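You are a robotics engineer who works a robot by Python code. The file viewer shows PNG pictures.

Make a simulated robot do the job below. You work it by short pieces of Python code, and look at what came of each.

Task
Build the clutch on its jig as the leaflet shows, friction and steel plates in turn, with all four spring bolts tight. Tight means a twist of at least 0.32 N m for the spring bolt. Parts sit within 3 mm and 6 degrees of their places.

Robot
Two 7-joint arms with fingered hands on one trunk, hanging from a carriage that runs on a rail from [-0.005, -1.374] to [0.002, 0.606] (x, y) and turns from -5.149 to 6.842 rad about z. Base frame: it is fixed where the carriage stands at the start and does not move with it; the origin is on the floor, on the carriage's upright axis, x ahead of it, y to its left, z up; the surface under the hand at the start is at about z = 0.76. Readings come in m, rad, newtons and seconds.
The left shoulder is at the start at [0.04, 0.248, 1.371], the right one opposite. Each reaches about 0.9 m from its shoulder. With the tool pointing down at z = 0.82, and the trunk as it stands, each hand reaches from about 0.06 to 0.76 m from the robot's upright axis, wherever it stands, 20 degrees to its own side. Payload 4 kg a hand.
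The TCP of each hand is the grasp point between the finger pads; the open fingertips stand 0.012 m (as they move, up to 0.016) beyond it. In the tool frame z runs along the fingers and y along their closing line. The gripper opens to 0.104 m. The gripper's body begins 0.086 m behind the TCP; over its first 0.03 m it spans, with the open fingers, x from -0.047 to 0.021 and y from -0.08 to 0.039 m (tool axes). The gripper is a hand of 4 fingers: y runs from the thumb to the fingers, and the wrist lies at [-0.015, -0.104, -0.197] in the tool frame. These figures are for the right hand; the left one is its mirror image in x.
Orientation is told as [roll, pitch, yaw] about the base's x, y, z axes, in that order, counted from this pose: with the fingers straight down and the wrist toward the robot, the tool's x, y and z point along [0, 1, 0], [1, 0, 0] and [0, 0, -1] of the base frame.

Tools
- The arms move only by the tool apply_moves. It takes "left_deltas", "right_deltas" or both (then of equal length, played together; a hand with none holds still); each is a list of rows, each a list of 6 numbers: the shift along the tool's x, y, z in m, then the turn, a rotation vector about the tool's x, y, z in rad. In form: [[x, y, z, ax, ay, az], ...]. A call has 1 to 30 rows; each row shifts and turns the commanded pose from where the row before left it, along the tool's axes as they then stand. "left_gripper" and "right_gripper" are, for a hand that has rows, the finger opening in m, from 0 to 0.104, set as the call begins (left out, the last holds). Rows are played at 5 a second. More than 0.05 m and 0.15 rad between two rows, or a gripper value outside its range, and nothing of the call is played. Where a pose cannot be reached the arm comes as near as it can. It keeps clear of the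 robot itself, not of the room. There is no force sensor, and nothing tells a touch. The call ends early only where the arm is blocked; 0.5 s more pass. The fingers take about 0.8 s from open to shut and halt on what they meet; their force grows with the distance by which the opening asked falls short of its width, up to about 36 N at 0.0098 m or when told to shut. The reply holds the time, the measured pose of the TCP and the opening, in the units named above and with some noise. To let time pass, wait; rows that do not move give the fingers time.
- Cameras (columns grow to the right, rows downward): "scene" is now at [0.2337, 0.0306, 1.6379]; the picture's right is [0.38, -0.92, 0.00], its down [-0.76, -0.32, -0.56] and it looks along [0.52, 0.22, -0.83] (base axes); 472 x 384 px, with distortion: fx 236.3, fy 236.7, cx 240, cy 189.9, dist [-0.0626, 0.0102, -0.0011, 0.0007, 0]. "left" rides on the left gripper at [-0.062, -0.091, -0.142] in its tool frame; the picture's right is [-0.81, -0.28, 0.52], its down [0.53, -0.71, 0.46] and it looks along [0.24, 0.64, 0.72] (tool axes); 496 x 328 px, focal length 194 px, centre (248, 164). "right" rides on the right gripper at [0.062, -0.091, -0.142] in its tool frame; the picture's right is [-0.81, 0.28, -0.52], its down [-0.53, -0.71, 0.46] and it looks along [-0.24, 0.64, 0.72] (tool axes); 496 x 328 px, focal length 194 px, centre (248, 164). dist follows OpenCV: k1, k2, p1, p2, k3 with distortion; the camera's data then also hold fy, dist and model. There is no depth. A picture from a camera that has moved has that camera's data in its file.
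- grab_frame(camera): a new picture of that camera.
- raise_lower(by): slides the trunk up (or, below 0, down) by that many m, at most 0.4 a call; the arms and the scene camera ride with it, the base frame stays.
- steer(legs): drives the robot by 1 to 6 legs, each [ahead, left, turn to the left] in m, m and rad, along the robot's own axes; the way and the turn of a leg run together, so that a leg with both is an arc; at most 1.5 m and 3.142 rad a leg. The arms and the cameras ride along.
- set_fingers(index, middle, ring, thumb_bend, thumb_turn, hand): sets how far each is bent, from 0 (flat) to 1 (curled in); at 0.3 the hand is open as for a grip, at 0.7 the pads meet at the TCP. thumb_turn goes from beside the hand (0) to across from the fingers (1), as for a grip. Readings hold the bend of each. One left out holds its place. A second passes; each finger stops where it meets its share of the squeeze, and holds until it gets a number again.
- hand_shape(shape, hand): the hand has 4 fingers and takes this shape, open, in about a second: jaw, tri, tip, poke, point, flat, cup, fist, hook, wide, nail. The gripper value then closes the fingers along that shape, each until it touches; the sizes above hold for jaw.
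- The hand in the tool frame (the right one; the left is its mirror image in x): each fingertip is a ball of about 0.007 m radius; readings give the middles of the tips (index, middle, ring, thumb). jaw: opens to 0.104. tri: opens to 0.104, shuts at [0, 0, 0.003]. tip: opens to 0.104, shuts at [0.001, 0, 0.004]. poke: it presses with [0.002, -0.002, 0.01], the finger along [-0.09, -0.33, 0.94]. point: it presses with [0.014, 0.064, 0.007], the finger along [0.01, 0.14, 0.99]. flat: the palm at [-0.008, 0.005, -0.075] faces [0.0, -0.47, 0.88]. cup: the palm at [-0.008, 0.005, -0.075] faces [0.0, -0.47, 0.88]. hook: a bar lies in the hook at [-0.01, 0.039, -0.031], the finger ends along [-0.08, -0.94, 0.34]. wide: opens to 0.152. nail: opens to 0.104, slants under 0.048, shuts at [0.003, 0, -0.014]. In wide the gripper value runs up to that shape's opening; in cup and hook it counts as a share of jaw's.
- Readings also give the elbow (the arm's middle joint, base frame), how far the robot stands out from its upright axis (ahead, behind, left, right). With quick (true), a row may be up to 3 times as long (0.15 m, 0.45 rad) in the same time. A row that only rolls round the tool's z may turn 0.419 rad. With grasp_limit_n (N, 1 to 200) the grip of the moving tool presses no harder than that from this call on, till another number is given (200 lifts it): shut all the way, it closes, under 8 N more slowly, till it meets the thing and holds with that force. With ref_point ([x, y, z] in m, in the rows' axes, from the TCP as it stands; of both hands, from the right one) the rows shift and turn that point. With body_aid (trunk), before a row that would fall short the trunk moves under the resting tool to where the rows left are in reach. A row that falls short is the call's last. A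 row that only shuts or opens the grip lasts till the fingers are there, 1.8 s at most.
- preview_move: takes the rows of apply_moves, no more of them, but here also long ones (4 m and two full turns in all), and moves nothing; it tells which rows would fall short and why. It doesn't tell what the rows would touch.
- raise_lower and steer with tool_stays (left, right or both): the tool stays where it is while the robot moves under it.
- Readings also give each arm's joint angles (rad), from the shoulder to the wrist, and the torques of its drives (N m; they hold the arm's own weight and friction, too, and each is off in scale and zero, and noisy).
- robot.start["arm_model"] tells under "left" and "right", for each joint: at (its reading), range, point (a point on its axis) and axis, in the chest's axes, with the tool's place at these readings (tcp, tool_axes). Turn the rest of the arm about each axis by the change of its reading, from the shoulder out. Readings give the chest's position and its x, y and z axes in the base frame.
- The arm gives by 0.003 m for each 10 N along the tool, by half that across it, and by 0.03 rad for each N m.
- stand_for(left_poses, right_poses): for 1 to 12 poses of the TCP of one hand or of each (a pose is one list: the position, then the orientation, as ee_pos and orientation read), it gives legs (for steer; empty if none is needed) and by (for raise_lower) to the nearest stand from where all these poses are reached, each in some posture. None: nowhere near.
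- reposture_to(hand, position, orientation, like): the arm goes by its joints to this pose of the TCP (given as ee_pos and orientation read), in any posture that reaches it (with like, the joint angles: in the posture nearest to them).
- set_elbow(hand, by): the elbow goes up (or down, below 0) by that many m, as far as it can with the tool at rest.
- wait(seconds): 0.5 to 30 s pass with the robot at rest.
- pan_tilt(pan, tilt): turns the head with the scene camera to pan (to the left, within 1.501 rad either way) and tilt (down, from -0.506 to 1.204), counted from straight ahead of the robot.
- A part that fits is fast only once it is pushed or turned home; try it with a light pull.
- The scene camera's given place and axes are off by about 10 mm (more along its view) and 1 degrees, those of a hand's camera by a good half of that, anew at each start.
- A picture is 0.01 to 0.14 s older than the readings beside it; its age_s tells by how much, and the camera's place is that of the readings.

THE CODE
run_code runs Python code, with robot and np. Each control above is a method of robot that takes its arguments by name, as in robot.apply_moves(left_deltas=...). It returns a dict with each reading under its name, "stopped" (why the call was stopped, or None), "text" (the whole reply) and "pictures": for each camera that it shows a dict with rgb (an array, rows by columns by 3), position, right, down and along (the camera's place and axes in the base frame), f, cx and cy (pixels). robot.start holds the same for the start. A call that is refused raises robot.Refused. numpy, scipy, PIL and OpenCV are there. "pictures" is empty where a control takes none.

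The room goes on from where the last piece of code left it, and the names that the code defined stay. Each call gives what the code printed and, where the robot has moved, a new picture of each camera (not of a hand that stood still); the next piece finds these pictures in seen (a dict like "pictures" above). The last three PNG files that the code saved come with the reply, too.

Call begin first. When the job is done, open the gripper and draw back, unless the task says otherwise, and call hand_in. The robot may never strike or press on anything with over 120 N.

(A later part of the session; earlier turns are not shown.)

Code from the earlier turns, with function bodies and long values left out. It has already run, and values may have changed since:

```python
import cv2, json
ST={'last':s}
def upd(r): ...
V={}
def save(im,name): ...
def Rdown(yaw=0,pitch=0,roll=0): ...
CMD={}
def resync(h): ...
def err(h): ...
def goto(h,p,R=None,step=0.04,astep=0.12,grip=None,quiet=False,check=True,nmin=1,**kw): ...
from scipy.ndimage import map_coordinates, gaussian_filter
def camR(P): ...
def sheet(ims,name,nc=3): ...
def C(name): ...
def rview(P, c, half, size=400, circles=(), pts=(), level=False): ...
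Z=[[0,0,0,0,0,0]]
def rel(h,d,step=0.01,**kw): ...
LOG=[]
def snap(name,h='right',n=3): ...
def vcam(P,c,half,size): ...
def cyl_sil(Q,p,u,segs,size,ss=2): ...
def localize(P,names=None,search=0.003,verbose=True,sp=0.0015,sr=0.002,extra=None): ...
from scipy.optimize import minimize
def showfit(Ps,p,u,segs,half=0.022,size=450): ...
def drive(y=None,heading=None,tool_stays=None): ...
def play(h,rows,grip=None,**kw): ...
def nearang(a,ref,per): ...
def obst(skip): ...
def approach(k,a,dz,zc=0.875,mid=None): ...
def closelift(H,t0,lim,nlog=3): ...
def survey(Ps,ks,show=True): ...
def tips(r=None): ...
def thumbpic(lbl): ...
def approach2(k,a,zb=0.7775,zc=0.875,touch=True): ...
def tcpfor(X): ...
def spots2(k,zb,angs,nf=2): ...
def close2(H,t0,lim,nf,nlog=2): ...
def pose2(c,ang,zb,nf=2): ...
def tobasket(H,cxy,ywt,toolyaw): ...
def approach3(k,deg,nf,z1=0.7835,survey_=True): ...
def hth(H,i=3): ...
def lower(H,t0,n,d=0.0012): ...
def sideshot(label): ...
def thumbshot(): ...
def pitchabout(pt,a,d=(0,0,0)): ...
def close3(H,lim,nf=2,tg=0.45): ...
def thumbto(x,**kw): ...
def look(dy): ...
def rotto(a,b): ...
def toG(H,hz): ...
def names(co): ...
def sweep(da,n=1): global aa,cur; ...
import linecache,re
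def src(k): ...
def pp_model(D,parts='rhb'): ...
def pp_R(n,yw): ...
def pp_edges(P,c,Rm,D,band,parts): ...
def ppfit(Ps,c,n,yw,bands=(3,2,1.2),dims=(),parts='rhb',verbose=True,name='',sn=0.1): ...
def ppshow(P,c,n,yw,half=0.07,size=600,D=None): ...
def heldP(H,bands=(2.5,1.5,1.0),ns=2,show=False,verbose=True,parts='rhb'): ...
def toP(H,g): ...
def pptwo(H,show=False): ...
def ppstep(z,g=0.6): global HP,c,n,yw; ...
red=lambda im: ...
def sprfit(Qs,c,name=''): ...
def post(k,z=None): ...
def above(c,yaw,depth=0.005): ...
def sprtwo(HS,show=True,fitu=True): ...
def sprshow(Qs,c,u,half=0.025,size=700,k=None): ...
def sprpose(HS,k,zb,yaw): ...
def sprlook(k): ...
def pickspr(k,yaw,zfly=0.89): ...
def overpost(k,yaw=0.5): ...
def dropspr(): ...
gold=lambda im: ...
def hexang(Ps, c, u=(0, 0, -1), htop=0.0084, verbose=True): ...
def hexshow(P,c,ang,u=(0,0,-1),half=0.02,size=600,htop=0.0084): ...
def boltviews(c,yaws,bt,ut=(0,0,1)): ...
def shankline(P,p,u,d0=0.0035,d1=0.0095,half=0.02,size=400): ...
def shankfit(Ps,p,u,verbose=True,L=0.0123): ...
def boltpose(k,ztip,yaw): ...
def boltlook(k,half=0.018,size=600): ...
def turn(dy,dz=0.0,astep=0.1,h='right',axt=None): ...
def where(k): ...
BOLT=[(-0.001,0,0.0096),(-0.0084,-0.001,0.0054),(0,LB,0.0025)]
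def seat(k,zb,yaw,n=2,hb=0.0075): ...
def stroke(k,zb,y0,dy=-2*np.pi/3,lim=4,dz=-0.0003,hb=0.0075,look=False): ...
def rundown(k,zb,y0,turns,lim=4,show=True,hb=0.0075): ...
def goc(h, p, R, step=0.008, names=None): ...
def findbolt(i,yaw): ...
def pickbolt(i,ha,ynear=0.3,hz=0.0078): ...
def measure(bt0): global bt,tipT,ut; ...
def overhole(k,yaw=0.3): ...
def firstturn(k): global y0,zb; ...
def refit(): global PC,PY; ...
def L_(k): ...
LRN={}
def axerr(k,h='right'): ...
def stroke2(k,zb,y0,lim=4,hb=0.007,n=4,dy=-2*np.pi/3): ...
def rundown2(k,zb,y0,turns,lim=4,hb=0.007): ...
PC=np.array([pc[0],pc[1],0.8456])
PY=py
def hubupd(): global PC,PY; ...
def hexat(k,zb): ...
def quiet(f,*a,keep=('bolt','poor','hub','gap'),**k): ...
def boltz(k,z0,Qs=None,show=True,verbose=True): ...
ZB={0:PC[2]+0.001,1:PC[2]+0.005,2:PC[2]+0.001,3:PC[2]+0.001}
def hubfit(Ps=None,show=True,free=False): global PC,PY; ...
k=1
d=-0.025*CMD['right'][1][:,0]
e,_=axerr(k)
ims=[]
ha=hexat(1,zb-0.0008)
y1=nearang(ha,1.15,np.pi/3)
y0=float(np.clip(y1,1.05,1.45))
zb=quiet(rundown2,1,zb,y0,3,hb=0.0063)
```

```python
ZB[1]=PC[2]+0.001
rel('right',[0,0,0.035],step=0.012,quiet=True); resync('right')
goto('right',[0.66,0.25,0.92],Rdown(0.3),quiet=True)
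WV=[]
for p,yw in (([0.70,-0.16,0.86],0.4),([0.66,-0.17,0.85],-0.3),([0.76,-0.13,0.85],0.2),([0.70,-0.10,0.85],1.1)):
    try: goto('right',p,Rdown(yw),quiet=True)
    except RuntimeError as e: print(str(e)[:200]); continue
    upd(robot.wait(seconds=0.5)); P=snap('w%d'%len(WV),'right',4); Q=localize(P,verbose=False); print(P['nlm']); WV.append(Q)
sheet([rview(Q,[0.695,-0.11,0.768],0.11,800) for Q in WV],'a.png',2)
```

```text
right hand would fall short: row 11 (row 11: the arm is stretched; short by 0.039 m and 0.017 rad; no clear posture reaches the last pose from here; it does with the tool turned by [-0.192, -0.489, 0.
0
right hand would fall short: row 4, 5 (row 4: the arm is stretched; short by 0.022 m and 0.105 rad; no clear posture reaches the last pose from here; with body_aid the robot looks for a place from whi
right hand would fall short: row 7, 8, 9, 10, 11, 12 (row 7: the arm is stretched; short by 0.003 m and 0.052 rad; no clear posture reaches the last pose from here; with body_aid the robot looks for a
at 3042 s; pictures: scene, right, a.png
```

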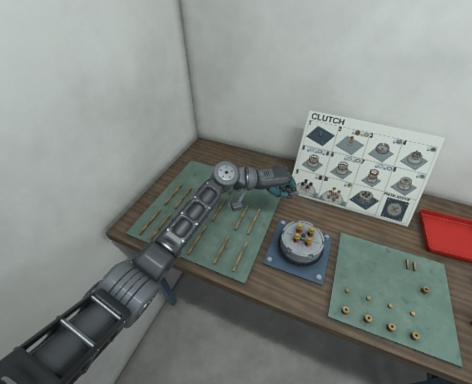

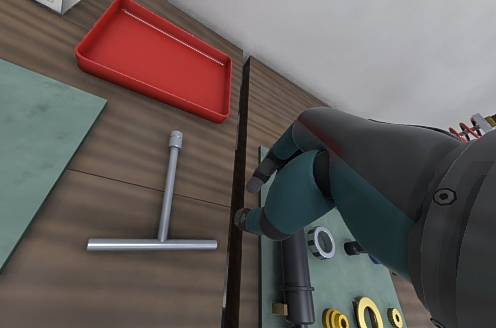

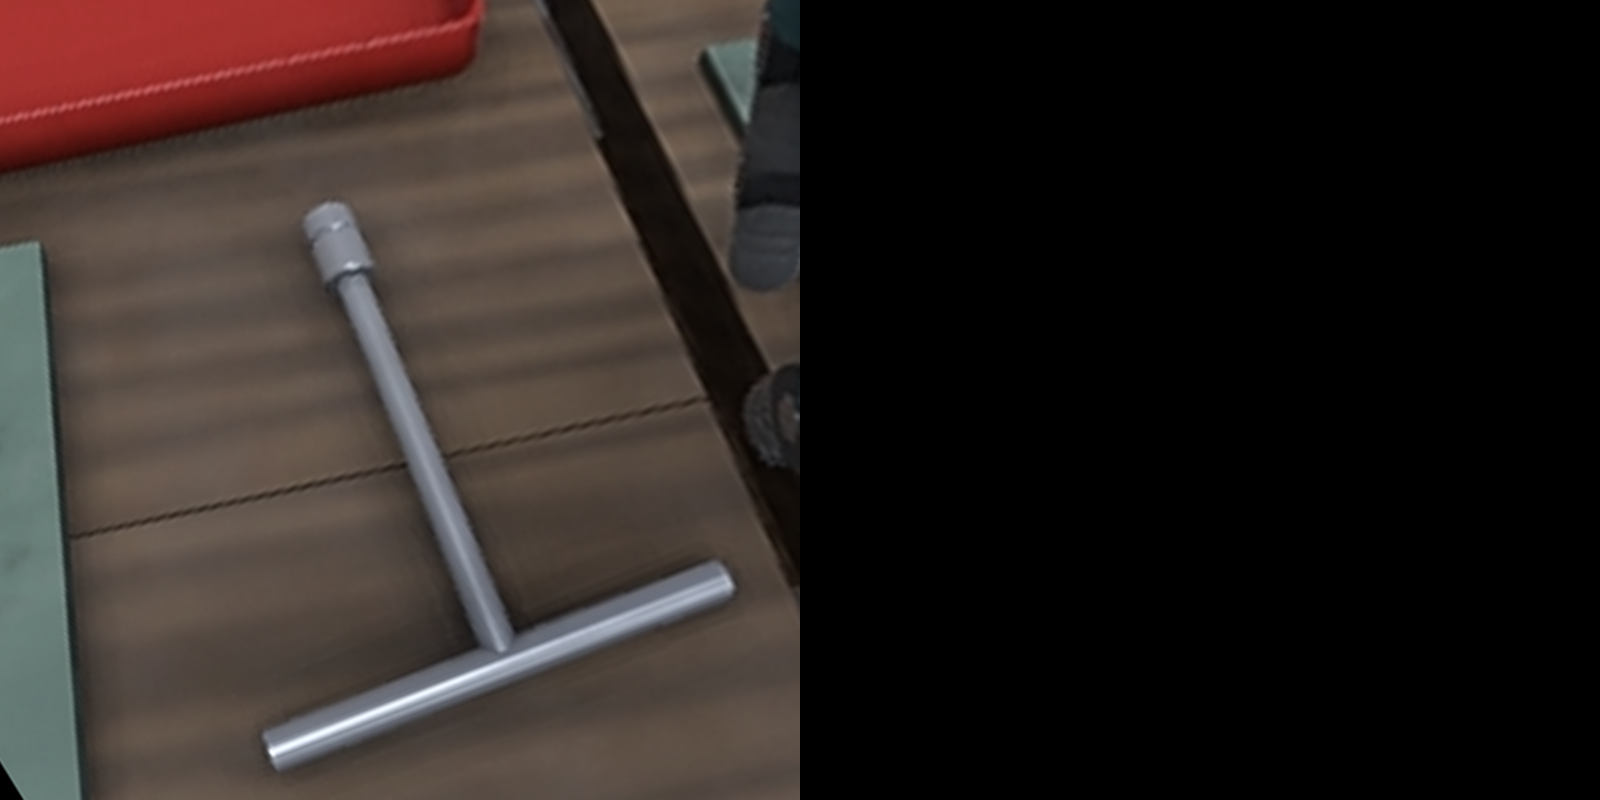

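```python
print(len(LOG),list(V.keys())[:80])
cand=[]
for i,P in enumerate(LOG[:400]):
    if 'rd' not in P: continue
    d=np.array([0.6649,0.4034,0.80])-np.array(P['position']); 
    cand.append((round(float(np.linalg.norm(d)),3),round(float(d@np.array(P['along'])/np.linalg.norm(d)),2),i,P['rd']['time_s'],P['hand']))
print([c for c in cand if c[0]<0.24 and c[1]>0.75][:60])
```

```text
1918 ['r0', 's0', 'l0', 'r1', 's1', 'l1', 'leaf1', 'leaf2', 'j1', 'j2', 'j3', 'j4', 'c0', 'c1', 'c2', 'c3', 'c4', 'c5', 'c6', 'c7', 'c8', 'c9', 's2', 'l2', 'l3', 'l4', 'l5', 'l6', 'l7', 'l8', 'l9', 'l10', 'l11', 'm0', 'm1', 't', 'tright', 'kright', 'kleft', 'kl', 'tleft', 'p0', 'p1', 'p2', 'p3', 'p4', 'p5', 'p6', 'r6', 'n1', 'r7', 'q0', 'q1', 'q2', 'u0', 'u1', 'q3', 's', 'pp1', 'pp2', 'pp3', 'w0']
[(0.225, 0.76, 0, 154.8, 'right'), (0.212, 0.78, 1, 154.8, 'left'), (0.178, 0.93, 2, 164.7, 'right'), (0.179, 0.93, 3, 165.3, 'right'), (0.179, 0.93, 4, 165.8, 'right'), (0.166, 0.94, 6, 166.8, 'right'), (0.164, 0.94, 7, 167.6, 'right'), (0.164, 0.94, 8, 167.9, 'right'), (0.141, 0.96, 10, 169.3, 'right'), (0.142, 0.96, 11, 169.7, 'right'), (0.143, 0.96, 12, 170.3, 'right'), (0.143, 0.96, 13, 170.3, 'right'), (0.143, 0.96, 15, 171.9, 'right'), (0.169, 0.93, 17, 173.5, 'right'), (0.22, 0.81, 25, 185.2, 'right'), (0.161, 0.95, 34, 216.9, 'right'), (0.161, 0.95, 35, 217.5, 'right'), (0.162, 0.95, 36, 218.0, 'right'), (0.162, 0.95, 37, 218.0, 'right'), (0.15, 0.96, 39, 219.1, 'right'), (0.15, 0.96, 40, 219.8, 'right'), (0.149, 0.95, 41, 220.2, 'right'), (0.149, 0.95, 42, 220.2, 'right'), (0.144, 0.96, 44, 221.4, 'right'), (0.143, 0.95, 45, 221.9, 'right'), (0.143, 0.96, 46, 222.2, 'right'), (0.143, 0.96, 47, 222.2, 'right'), (0.142, 0.96, 49, 223.6, 'right'), (0.146, 0.96, 51, 224.5, 'right'), (0.146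, 0.96, 53, 225.0, 'right'), (0.161, 0.95, 55, 227.7, 'right'), (0.19, 0.98, 89, 272.6, 'right'), (0.193, 0.98, 90, 273.2, 'right'), (0.193, 0.98, 91, 273.5, 'right'), (0.193, 0.98, 92, 273.5, 'right'), (0.188, 0.98, 94, 274.3, 'right'), (0.188, 0.98, 95, 274.8, 'right'), (0.188, 0.98, 96, 275.4, 'right'), (0.188, 0.98, 97, 275.4, 'right'), (0.182, 0.98, 99, 276.4, 'right'), (0.178, 0.98, 101, 277.5, 'right'), (0.178, 0.98, 103, 278.9, 'right'), (0.219, 0.96, 105, 280.3, 'right'), (0.203, 0.78, 107, 284.4, 'right'), (0.23, 0.84, 108, 287.0, 'right'), (0.196, 0.95, 110, 289.3, 'right'), (0.196, 0.95, 111, 289.9, 'right'), (0.197, 0.95, 112, 290.5, 'right'), (0.181, 0.94, 113, 291.8, 'right'), (0.181, 0.94, 114, 292.2, 'right'), (0.181, 0.94, 115, 292.2, 'right'), (0.181, 0.94, 117, 293.4, 'right'), (0.181, 0.94, 119, 293.9, 'right'), (0.181, 0.94, 121, 294.4, 'right'), (0.189, 0.94, 123, 295.4, 'right'), (0.189, 0.94, 125, 299.4, 'right'), (0.23, 0.81, 135, 314.9, 'left'), (0.23, 0.8, 136, 315.4, 'left'), (0.23, 0.8, 138, 315.4, 'left'), (0.229, 0.8, 140, 318.4, 'left')]
at 3042 s; pictures: none, as the robot has not moved
```

```python
def CC(P):
    try: return C(P)
    except Exception: return P
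ims=[rview(CC(V[n]),[0.6649,0.4034,0.795],0.04,500) for n in ('j1','j2','j3','j4') ]+[rview(CC(LOG[i]),[0.6649,0.4034,0.795],0.04,500) for i in (25,107)]
sheet(ims,'a.png',3)
ims=[cv2.resize(V[n]['rgb'],None,fx=3,fy=3,interpolation=cv2.INTER_CUBIC) for n in ('leaf1','leaf2')]; sheet(ims,'b.png',1)
```

```text
at 3042 s; pictures: a.png, b.png
```

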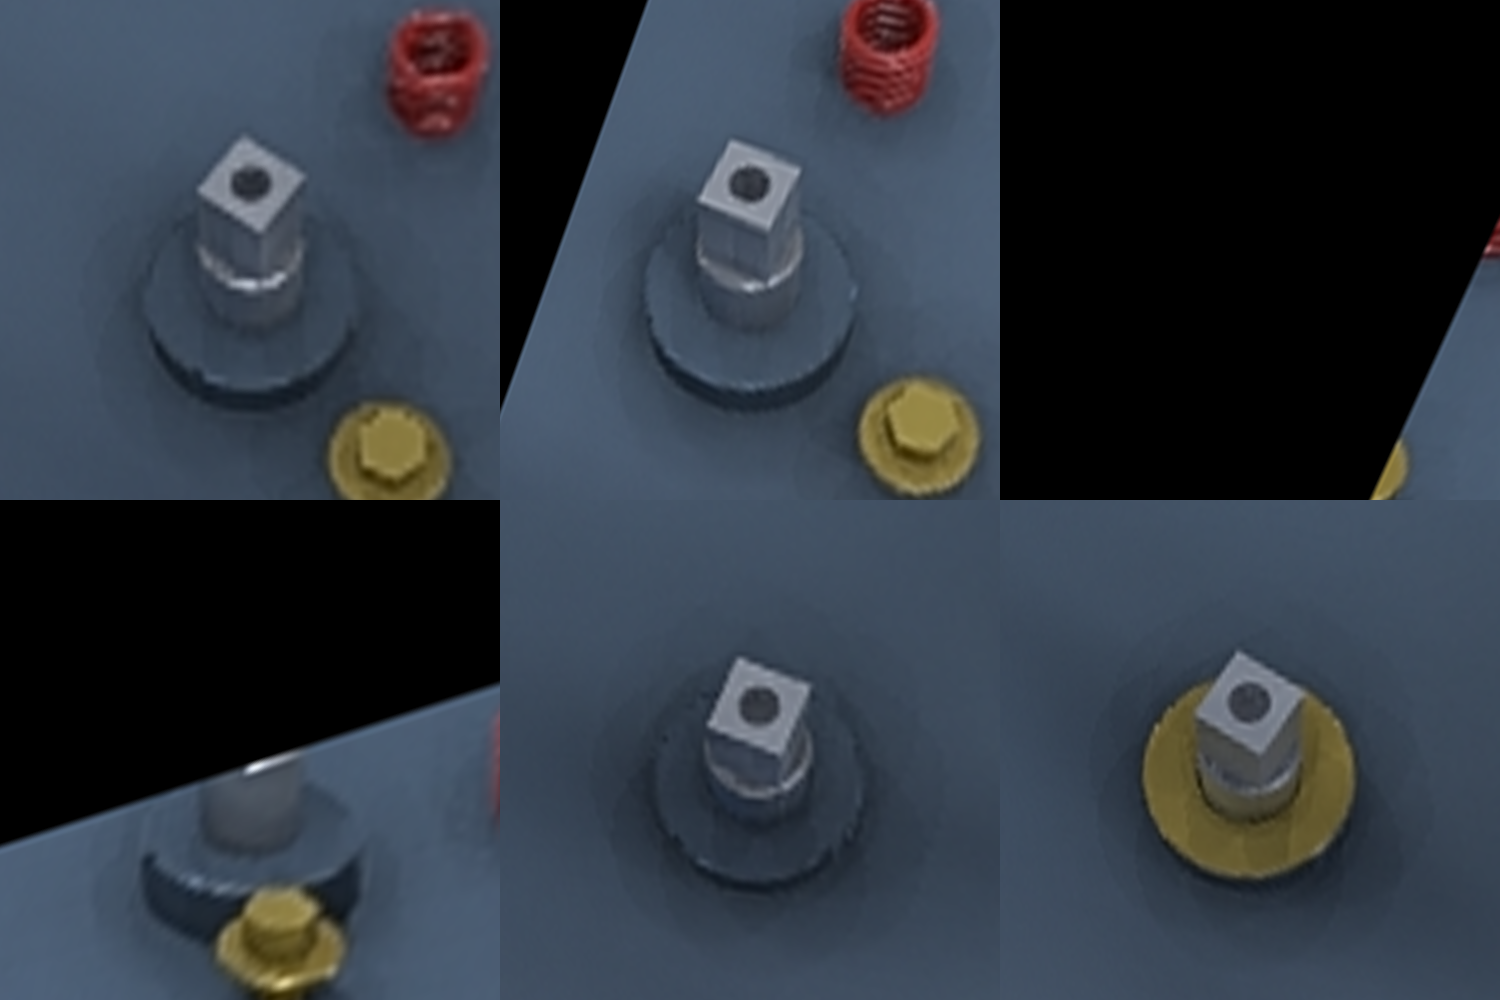

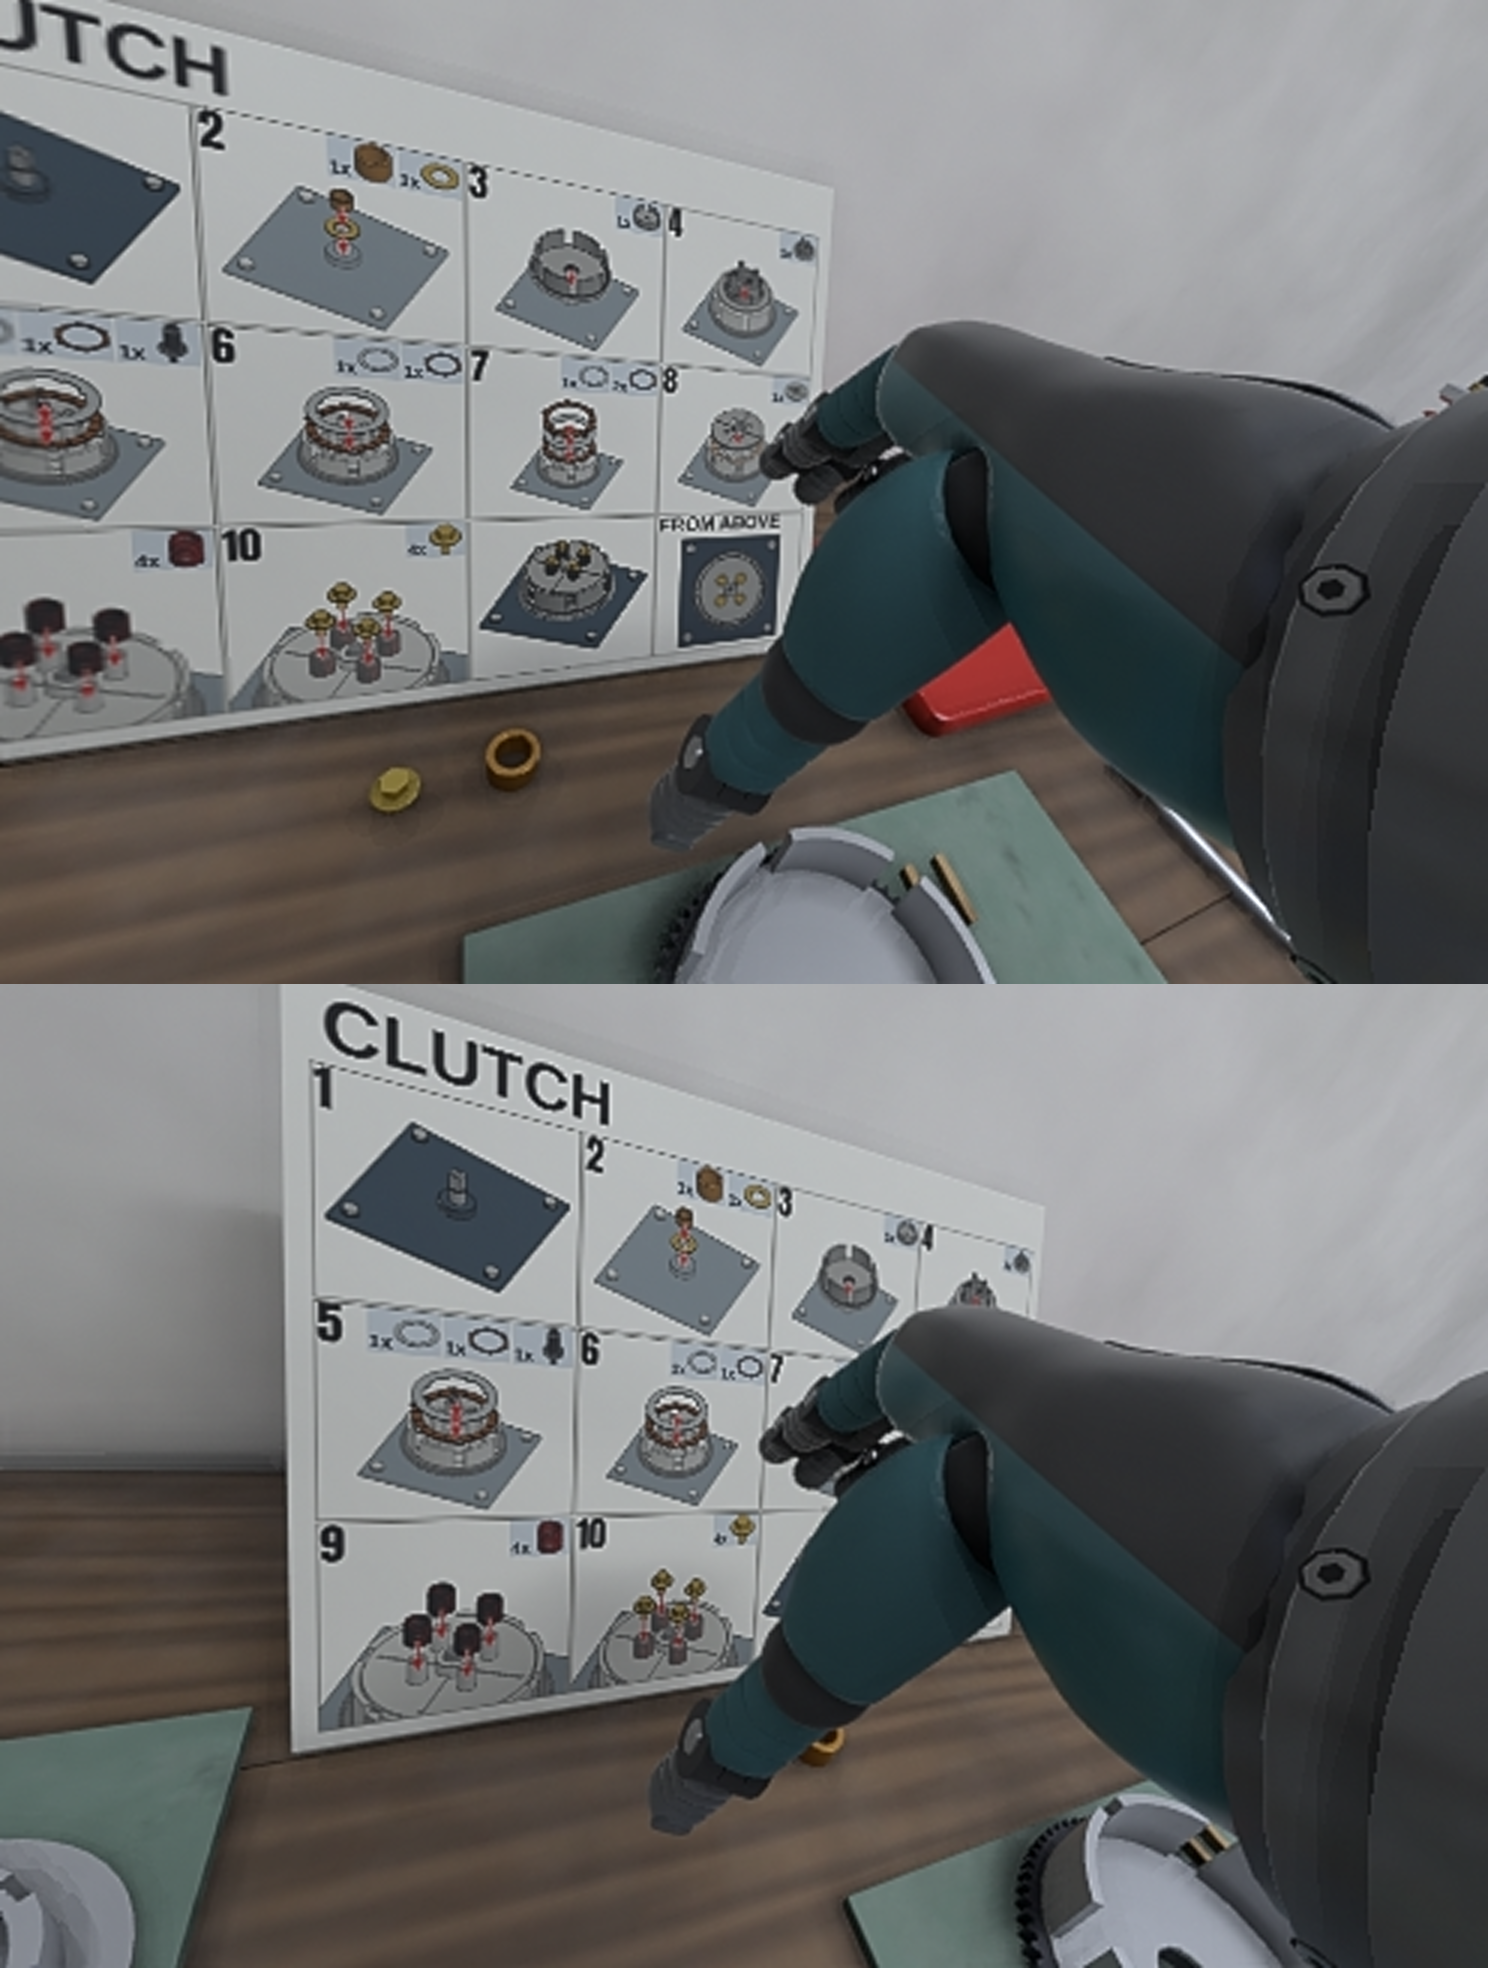

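```python
goto('right',[0.60,-0.05,0.90],Rdown(0.2),quiet=True)
rel('left',[-0.03,0.06,0.09],step=0.02,quiet=False)
goto('right',[0.62,0.20,0.92],Rdown(0.2),quiet=True)
drive(y=0.13); drive(heading=0.2)
WV=[]
for p,yw in (([0.68,-0.15,0.86],0.5),([0.76,-0.12,0.85],0.3),([0.70,-0.12,0.85],1.1),([0.66,-0.11,0.84],1.65),([0.72,-0.17,0.83],1.5),([0.66,-0.14,0.85],-0.3)):
    try: goto('right',p,Rdown(yw),quiet=True)
    except RuntimeError as e: print(str(e)[:200]); continue
    upd(robot.wait(seconds=0.5)); P=snap('w%d'%len(WV),'right',4); Q=localize(P,verbose=False); print(P['nlm'],P['sd'].round(4)); WV.append(Q)
sheet([rview(Q,[0.685,-0.11,0.768],0.10,600) for Q in WV],'a.png',3)
```

```text
t=3045.2 left [0.7453, 0.5311, 0.9732] [0.199, -0.684, -1.166] gap 0.0002 err mm [-0.5 -0.4  1.6] mrad [-1.  0. -3.]
t=3049.6 left: [0.7443, 0.2482, 0.9723] [0.199, -0.684, -1.164] gap 0.0002 | right: [0.6199, -0.0847, 0.9217] [-0.003, 0.003, 0.198] gap 0.0204 stopped: None
robot [-0.0039, 0.1278, -0.099] chest [0.0, 0.1292, 1.1157] out [0.755, 0.094, 0.446, 0.521] elbows [0.3126, 0.475, 0.9313] [0.252, -0.3469, 1.1051] stopped None
t=3051.7 left: [0.6752, 0.4621, 0.9707] [0.198, -0.684, -0.863] gap 0.0002 | right: [0.656, 0.1095, 0.9232] [-0.005, 0.002, 0.501] gap 0.0204 stopped: None
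robot [0.0022, 0.1291, 0.203] chest [-0.0002, 0.1294, 1.1149] out [0.755, 0.094, 0.446, 0.521] elbows [0.1966, 0.5535, 0.9326] [0.3836, -0.2491, 1.0998] stopped None
0 [0.0011 0.0015 0.0012 0.0018 0.002  0.0017]
0 [0.0008 0.0015 0.0013 0.0019 0.002  0.0015]
9 [0.0003 0.0003 0.0003 0.0008 0.0011 0.0007]
17 [0.0003 0.0005 0.0004 0.0005 0.0007 0.0008]
11 [0.0004 0.0004 0.0003 0.0005 0.0009 0.0007]
0 [0.001  0.0015 0.0012 0.0019 0.002  0.0018]
at 3067 s; pictures: scene, right, left, a.png
```

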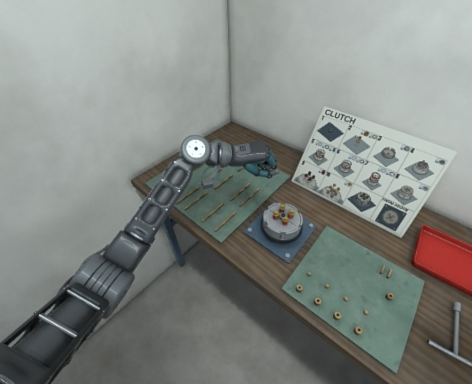

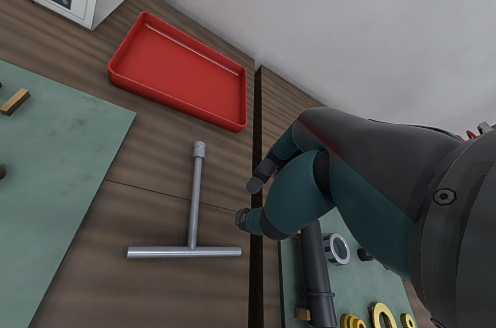

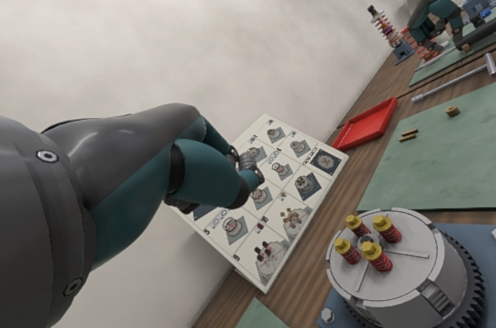

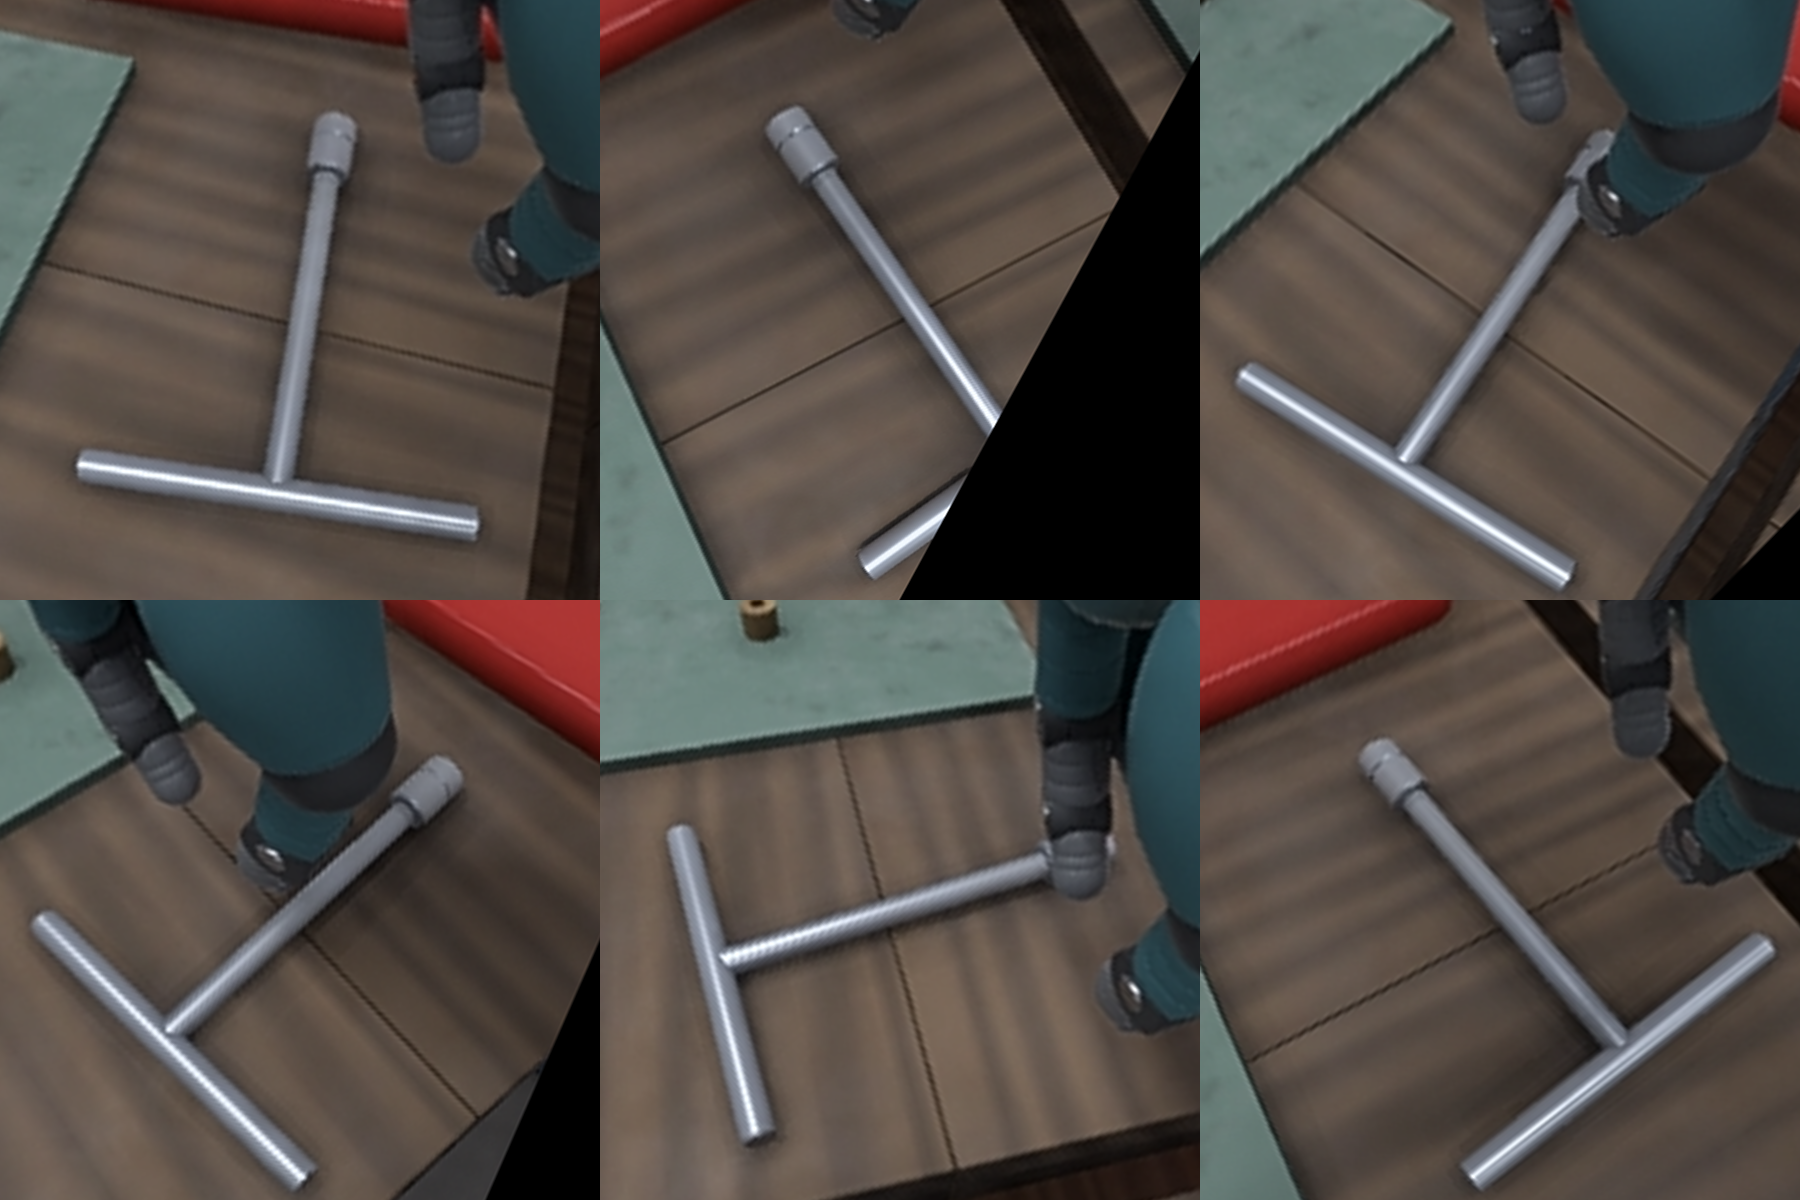

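```python
steel=lambda im:(lambda f:(f[...,2]-f[...,0])/(f.mean(-1)+10.))(im.astype(float))
def wsil(Q,p,u,b,W,size):
    return np.maximum(cyl_sil(Q,p,b,[(-W['Lb']/2,W['Lb']/2,W['rb'])],size),cyl_sil(Q,p,u,[(0,W['L0'],W['rs']),(W['L0'],W['L'],W['rk'])],size))
c0=np.array([0.685,-0.11,0.766]); S=400
use=[0,2,3,4,5]; Qs=[vcam(WV[i],c0,0.10,S) for i in use]; Is=[rview(WV[i],c0,0.10,S) for i in use]
Ms=[np.clip((steel(I)+0.16)/0.2,0,1)*((I[...,1].astype(int)-I[...,0])<14) for I in Is]
save((np.hstack(Ms)*255).astype(np.uint8)[...,None].repeat(3,-1),'a.png')
```

```text
at 3067 s; pictures: a.png
```

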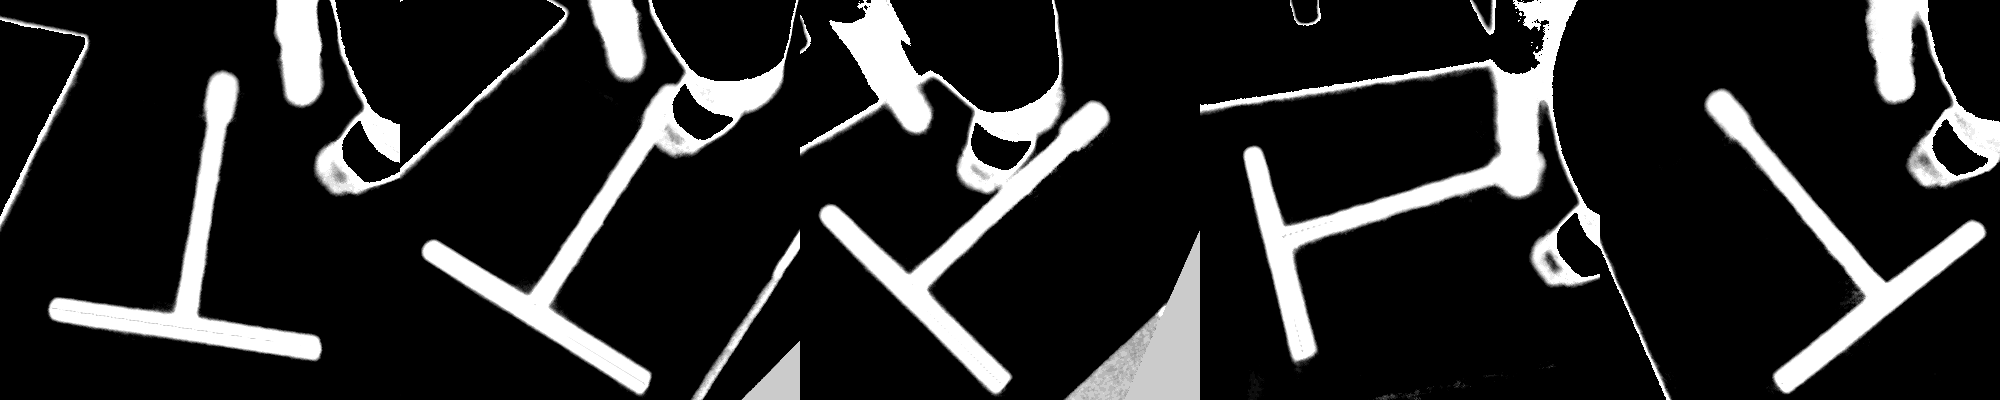

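```python
Ms=[np.clip(((I[...,2].astype(float)-I[...,0])+12)/22,0,1)*((I[...,1].astype(int)-I[...,0])<14) for I in Is]
def unW(x):
    W=dict(Lb=0.118+x[3]*1e-3,rb=0.005+x[4]*1e-3,rs=0.0045+x[5]*1e-3,rk=0.0075+x[6]*1e-3,L0=0.115+x[7]*1e-3,L=0.14+x[8]*1e-3)
    yw=0.1+x[2]*0.01; tl=(W['rk']-W['rb'])/W['L']
    u=np.array([np.cos(yw),np.sin(yw),tl]); u/=np.linalg.norm(u)
    return np.array([0.627+x[0]*1e-3,-0.119+x[1]*1e-3,0.76+W['rb']]),u,np.array([-np.sin(yw),np.cos(yw),0]),W
x=np.zeros(9)
for sg in (5,2,1):
    def res(x):
        p,u,b,W=unW(x); return np.concatenate([gaussian_filter((wsil(Q,p,u,b,W,S)-M)*(1 if 1<=i<=3 else 0.5),sg)[::2,::2].ravel() for i,(Q,M) in enumerate(zip(Qs,Ms))])
    for it in range(5):
        r0=res(x); J=np.stack([(res(x+0.4*e)-res(x-0.4*e))/0.8 for e in np.eye(9)],1); x=x-np.linalg.solve(J.T@J+np.eye(9)*0.05,J.T@r0)
wp,wu,wb,WM=unW(x); print(wp.round(4),wu.round(4),{k:round(v*1000,1) for k,v in WM.items()})
def wshow(P,p,u,b,c,half,size,W=None):
    W=W or WM; im=rview(P,c,half,size); m=(wsil(vcam(P,c,half,size),p,u,b,W,size)>0.5).astype(np.uint8)
    for cs in cv2.findContours(m,cv2.RETR_LIST,cv2.CHAIN_APPROX_NONE)[0]:
        for q in cs[::5,0]: im[q[1],q[0]]=(0,255,255); im[min(q[1]+1,size-1),q[0]]=(0,255,255)
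    return im
sheet([wshow(WV[i],wp,wu,wb,c,0.03,600) for i in (3,4,1) for c in (wp+wu*0.015,wp+wu*0.12,wp-wb*0.045)],'a.png',3)
```

```text
[ 0.622  -0.1195  0.7649] [0.9928 0.1178 0.0198] {'Lb': np.float64(118.3), 'rb': np.float64(4.9), 'rs': np.float64(4.6), 'rk': np.float64(7.6), 'L0': np.float64(116.5), 'L': np.float64(138.7)}
at 3067 s; pictures: a.png
```

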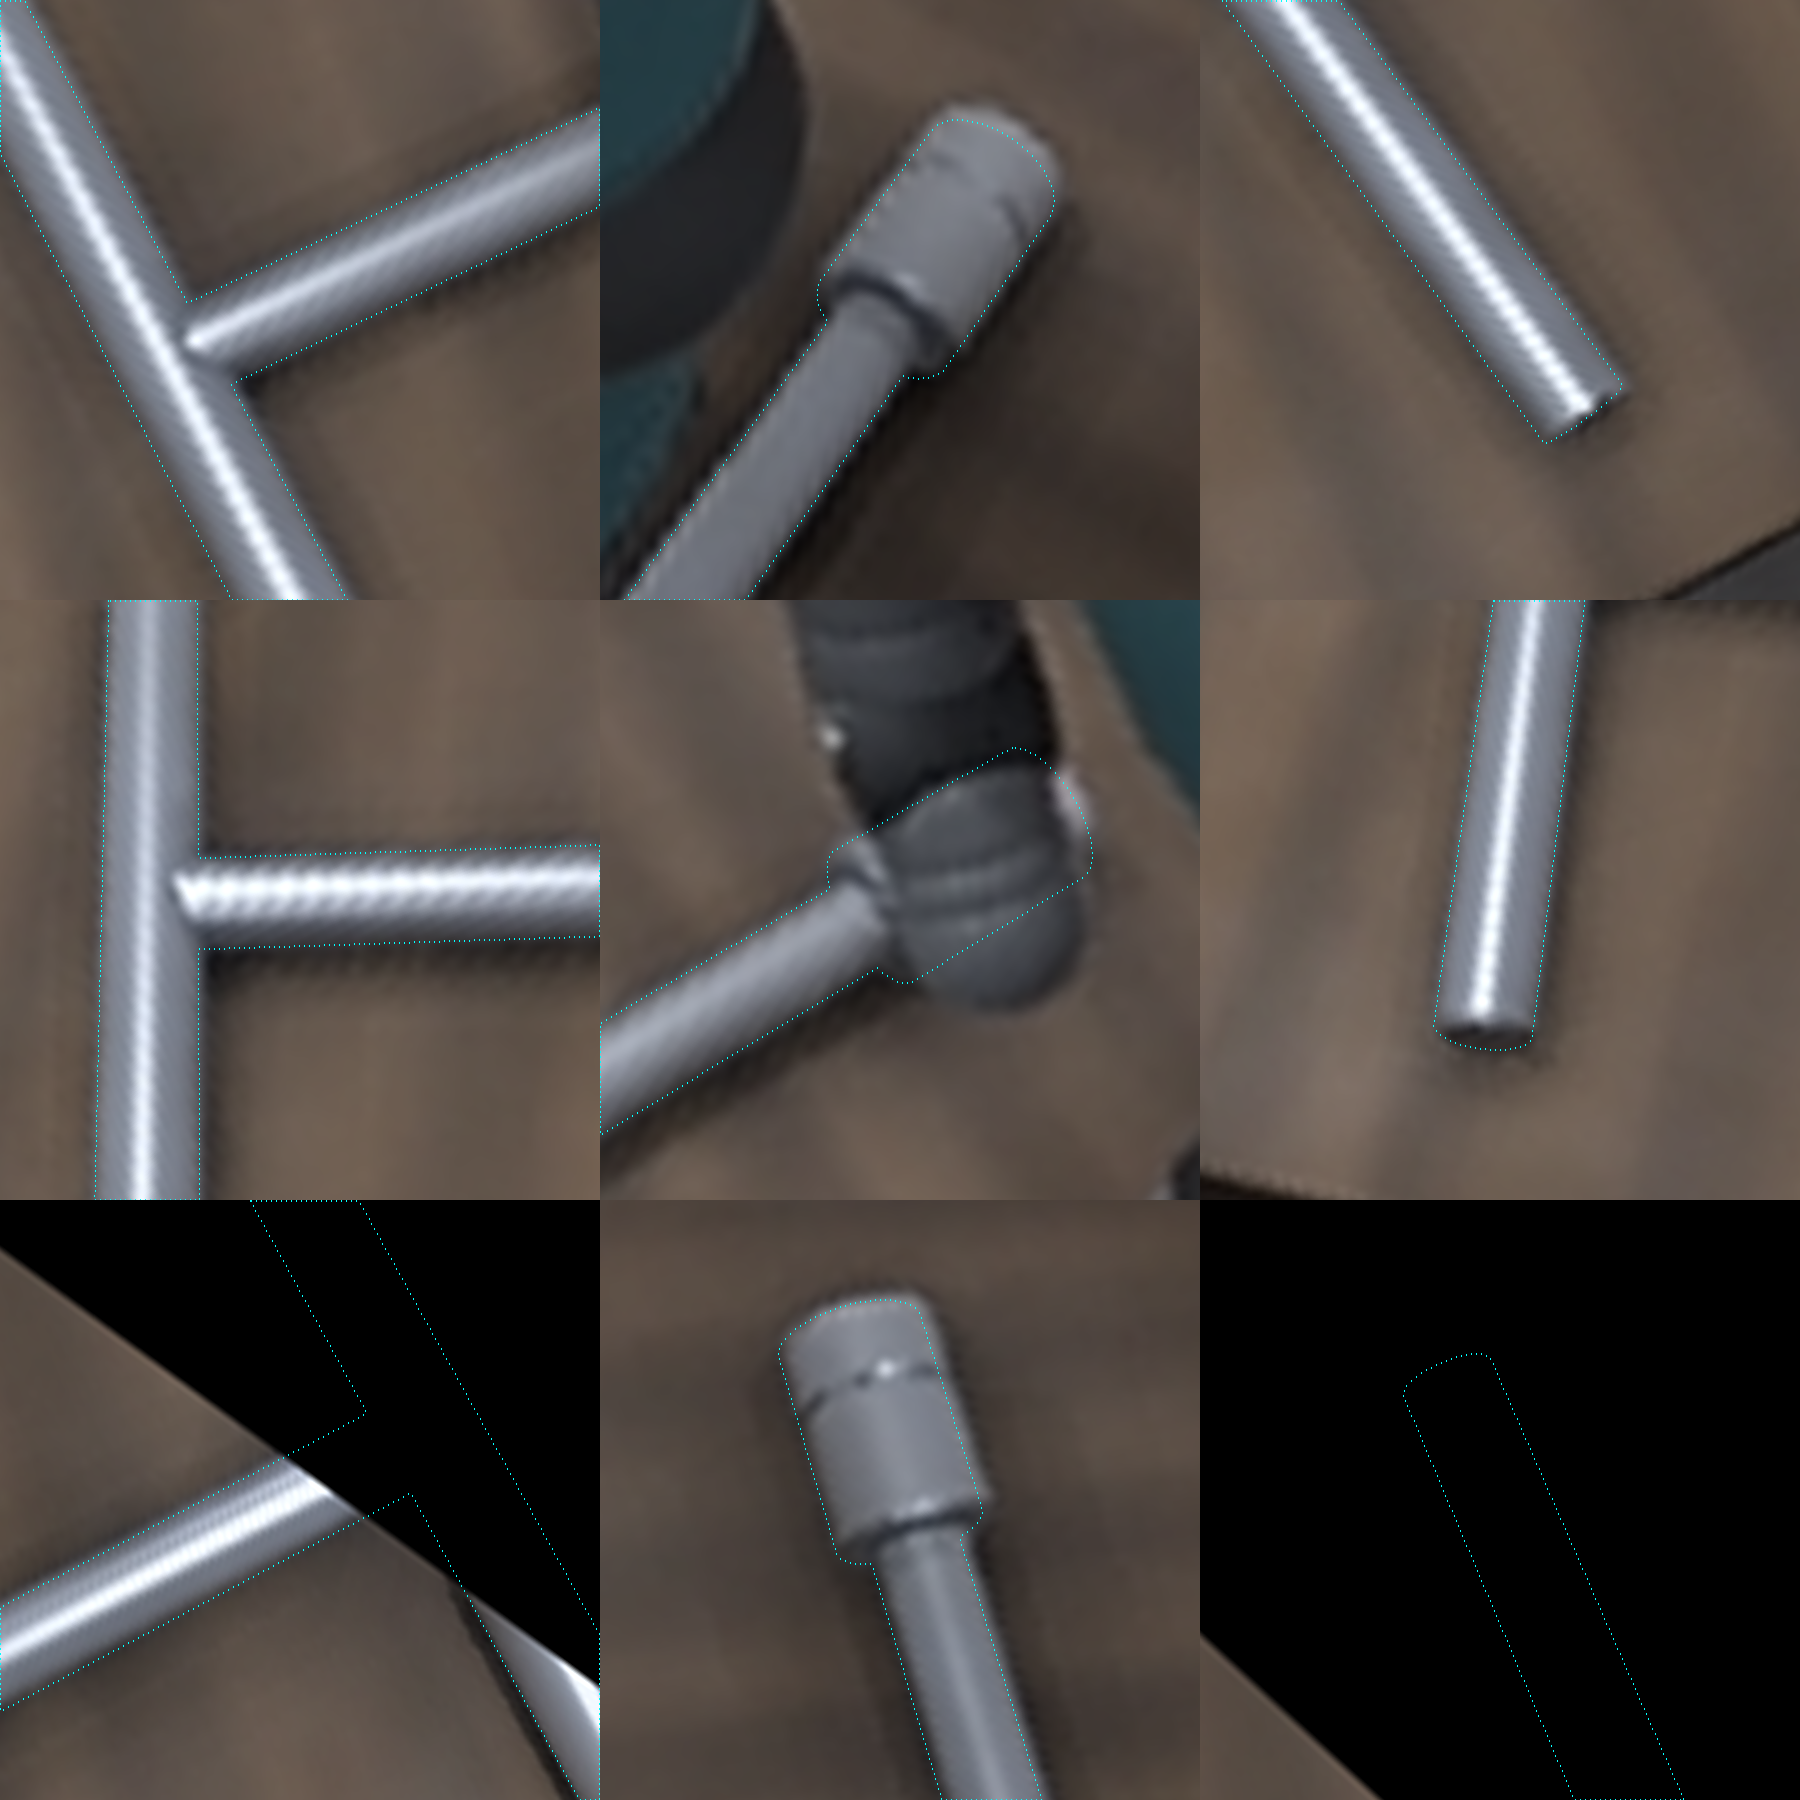

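```python
WM.update(Lb=0.118,rb=0.0048,rs=0.0045,rk=0.0076,L0=0.1172,L=0.140); W0=(wp.copy(),wu.copy(),wb.copy())
ks=sorted([k for k in linecache.cache if str(k).startswith('code')],key=lambda k:int(k[4:]))
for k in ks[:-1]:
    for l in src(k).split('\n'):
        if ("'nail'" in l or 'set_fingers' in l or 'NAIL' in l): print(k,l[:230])
upd(robot.hand_shape(shape='nail',hand='right'))
for g in (0.04,0.03,0.02,0.015,0.009,0.004):
    r=play('right',Z,grip=g,grasp_limit_n=200); print(g,r['right_finger_gap'],r['right_fingertips'])
```

```text
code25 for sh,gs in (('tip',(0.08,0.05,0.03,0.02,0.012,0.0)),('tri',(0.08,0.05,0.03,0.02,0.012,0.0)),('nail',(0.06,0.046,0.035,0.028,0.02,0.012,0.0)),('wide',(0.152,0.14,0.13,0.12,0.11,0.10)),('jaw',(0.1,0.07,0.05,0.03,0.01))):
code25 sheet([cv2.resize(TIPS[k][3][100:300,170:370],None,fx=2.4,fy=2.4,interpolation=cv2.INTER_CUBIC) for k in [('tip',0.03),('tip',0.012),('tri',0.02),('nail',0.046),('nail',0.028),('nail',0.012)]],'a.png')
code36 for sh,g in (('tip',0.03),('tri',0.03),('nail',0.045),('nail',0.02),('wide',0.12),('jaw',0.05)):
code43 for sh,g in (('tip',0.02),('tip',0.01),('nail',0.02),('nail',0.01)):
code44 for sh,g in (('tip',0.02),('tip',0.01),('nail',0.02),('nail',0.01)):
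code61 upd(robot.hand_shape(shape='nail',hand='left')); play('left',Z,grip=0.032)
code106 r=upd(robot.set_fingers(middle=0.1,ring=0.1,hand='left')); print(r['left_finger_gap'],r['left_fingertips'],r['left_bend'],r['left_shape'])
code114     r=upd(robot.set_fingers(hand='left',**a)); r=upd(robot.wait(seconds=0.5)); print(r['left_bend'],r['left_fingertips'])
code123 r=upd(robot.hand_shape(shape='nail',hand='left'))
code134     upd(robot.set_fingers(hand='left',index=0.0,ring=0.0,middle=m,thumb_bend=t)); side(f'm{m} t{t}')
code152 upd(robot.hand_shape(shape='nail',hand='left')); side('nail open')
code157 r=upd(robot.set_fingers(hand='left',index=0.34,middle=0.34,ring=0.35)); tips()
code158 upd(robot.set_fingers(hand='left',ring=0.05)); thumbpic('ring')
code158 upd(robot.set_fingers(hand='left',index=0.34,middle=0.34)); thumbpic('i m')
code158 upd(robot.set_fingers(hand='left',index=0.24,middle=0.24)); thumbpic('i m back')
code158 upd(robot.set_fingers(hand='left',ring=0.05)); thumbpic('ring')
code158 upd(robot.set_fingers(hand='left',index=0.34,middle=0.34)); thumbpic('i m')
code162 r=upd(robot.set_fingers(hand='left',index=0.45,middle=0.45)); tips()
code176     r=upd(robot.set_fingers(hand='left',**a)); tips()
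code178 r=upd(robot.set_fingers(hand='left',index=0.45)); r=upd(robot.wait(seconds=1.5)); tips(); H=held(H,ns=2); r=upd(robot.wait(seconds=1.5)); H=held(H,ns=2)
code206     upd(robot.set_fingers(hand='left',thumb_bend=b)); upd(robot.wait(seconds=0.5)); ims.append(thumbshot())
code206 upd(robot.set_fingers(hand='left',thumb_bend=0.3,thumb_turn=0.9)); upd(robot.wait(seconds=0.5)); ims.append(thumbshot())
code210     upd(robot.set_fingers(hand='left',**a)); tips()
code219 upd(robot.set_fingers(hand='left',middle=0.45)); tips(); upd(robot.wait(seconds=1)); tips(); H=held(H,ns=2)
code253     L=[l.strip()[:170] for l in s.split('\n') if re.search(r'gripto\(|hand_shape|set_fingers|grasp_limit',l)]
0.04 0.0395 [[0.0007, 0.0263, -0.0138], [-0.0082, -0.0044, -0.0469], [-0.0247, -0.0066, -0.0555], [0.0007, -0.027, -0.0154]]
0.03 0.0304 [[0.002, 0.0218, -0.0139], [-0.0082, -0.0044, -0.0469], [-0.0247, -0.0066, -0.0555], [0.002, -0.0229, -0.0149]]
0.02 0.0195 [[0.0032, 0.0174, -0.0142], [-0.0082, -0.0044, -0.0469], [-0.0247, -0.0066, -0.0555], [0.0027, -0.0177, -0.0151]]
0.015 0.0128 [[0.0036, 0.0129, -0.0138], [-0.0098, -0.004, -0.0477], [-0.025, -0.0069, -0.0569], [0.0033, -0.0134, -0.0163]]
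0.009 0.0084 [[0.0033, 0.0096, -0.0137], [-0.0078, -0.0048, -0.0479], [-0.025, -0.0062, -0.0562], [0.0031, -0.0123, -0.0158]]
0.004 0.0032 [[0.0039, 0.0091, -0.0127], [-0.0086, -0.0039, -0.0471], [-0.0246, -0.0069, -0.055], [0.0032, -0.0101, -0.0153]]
at 3074 s; pictures: scene, right
```

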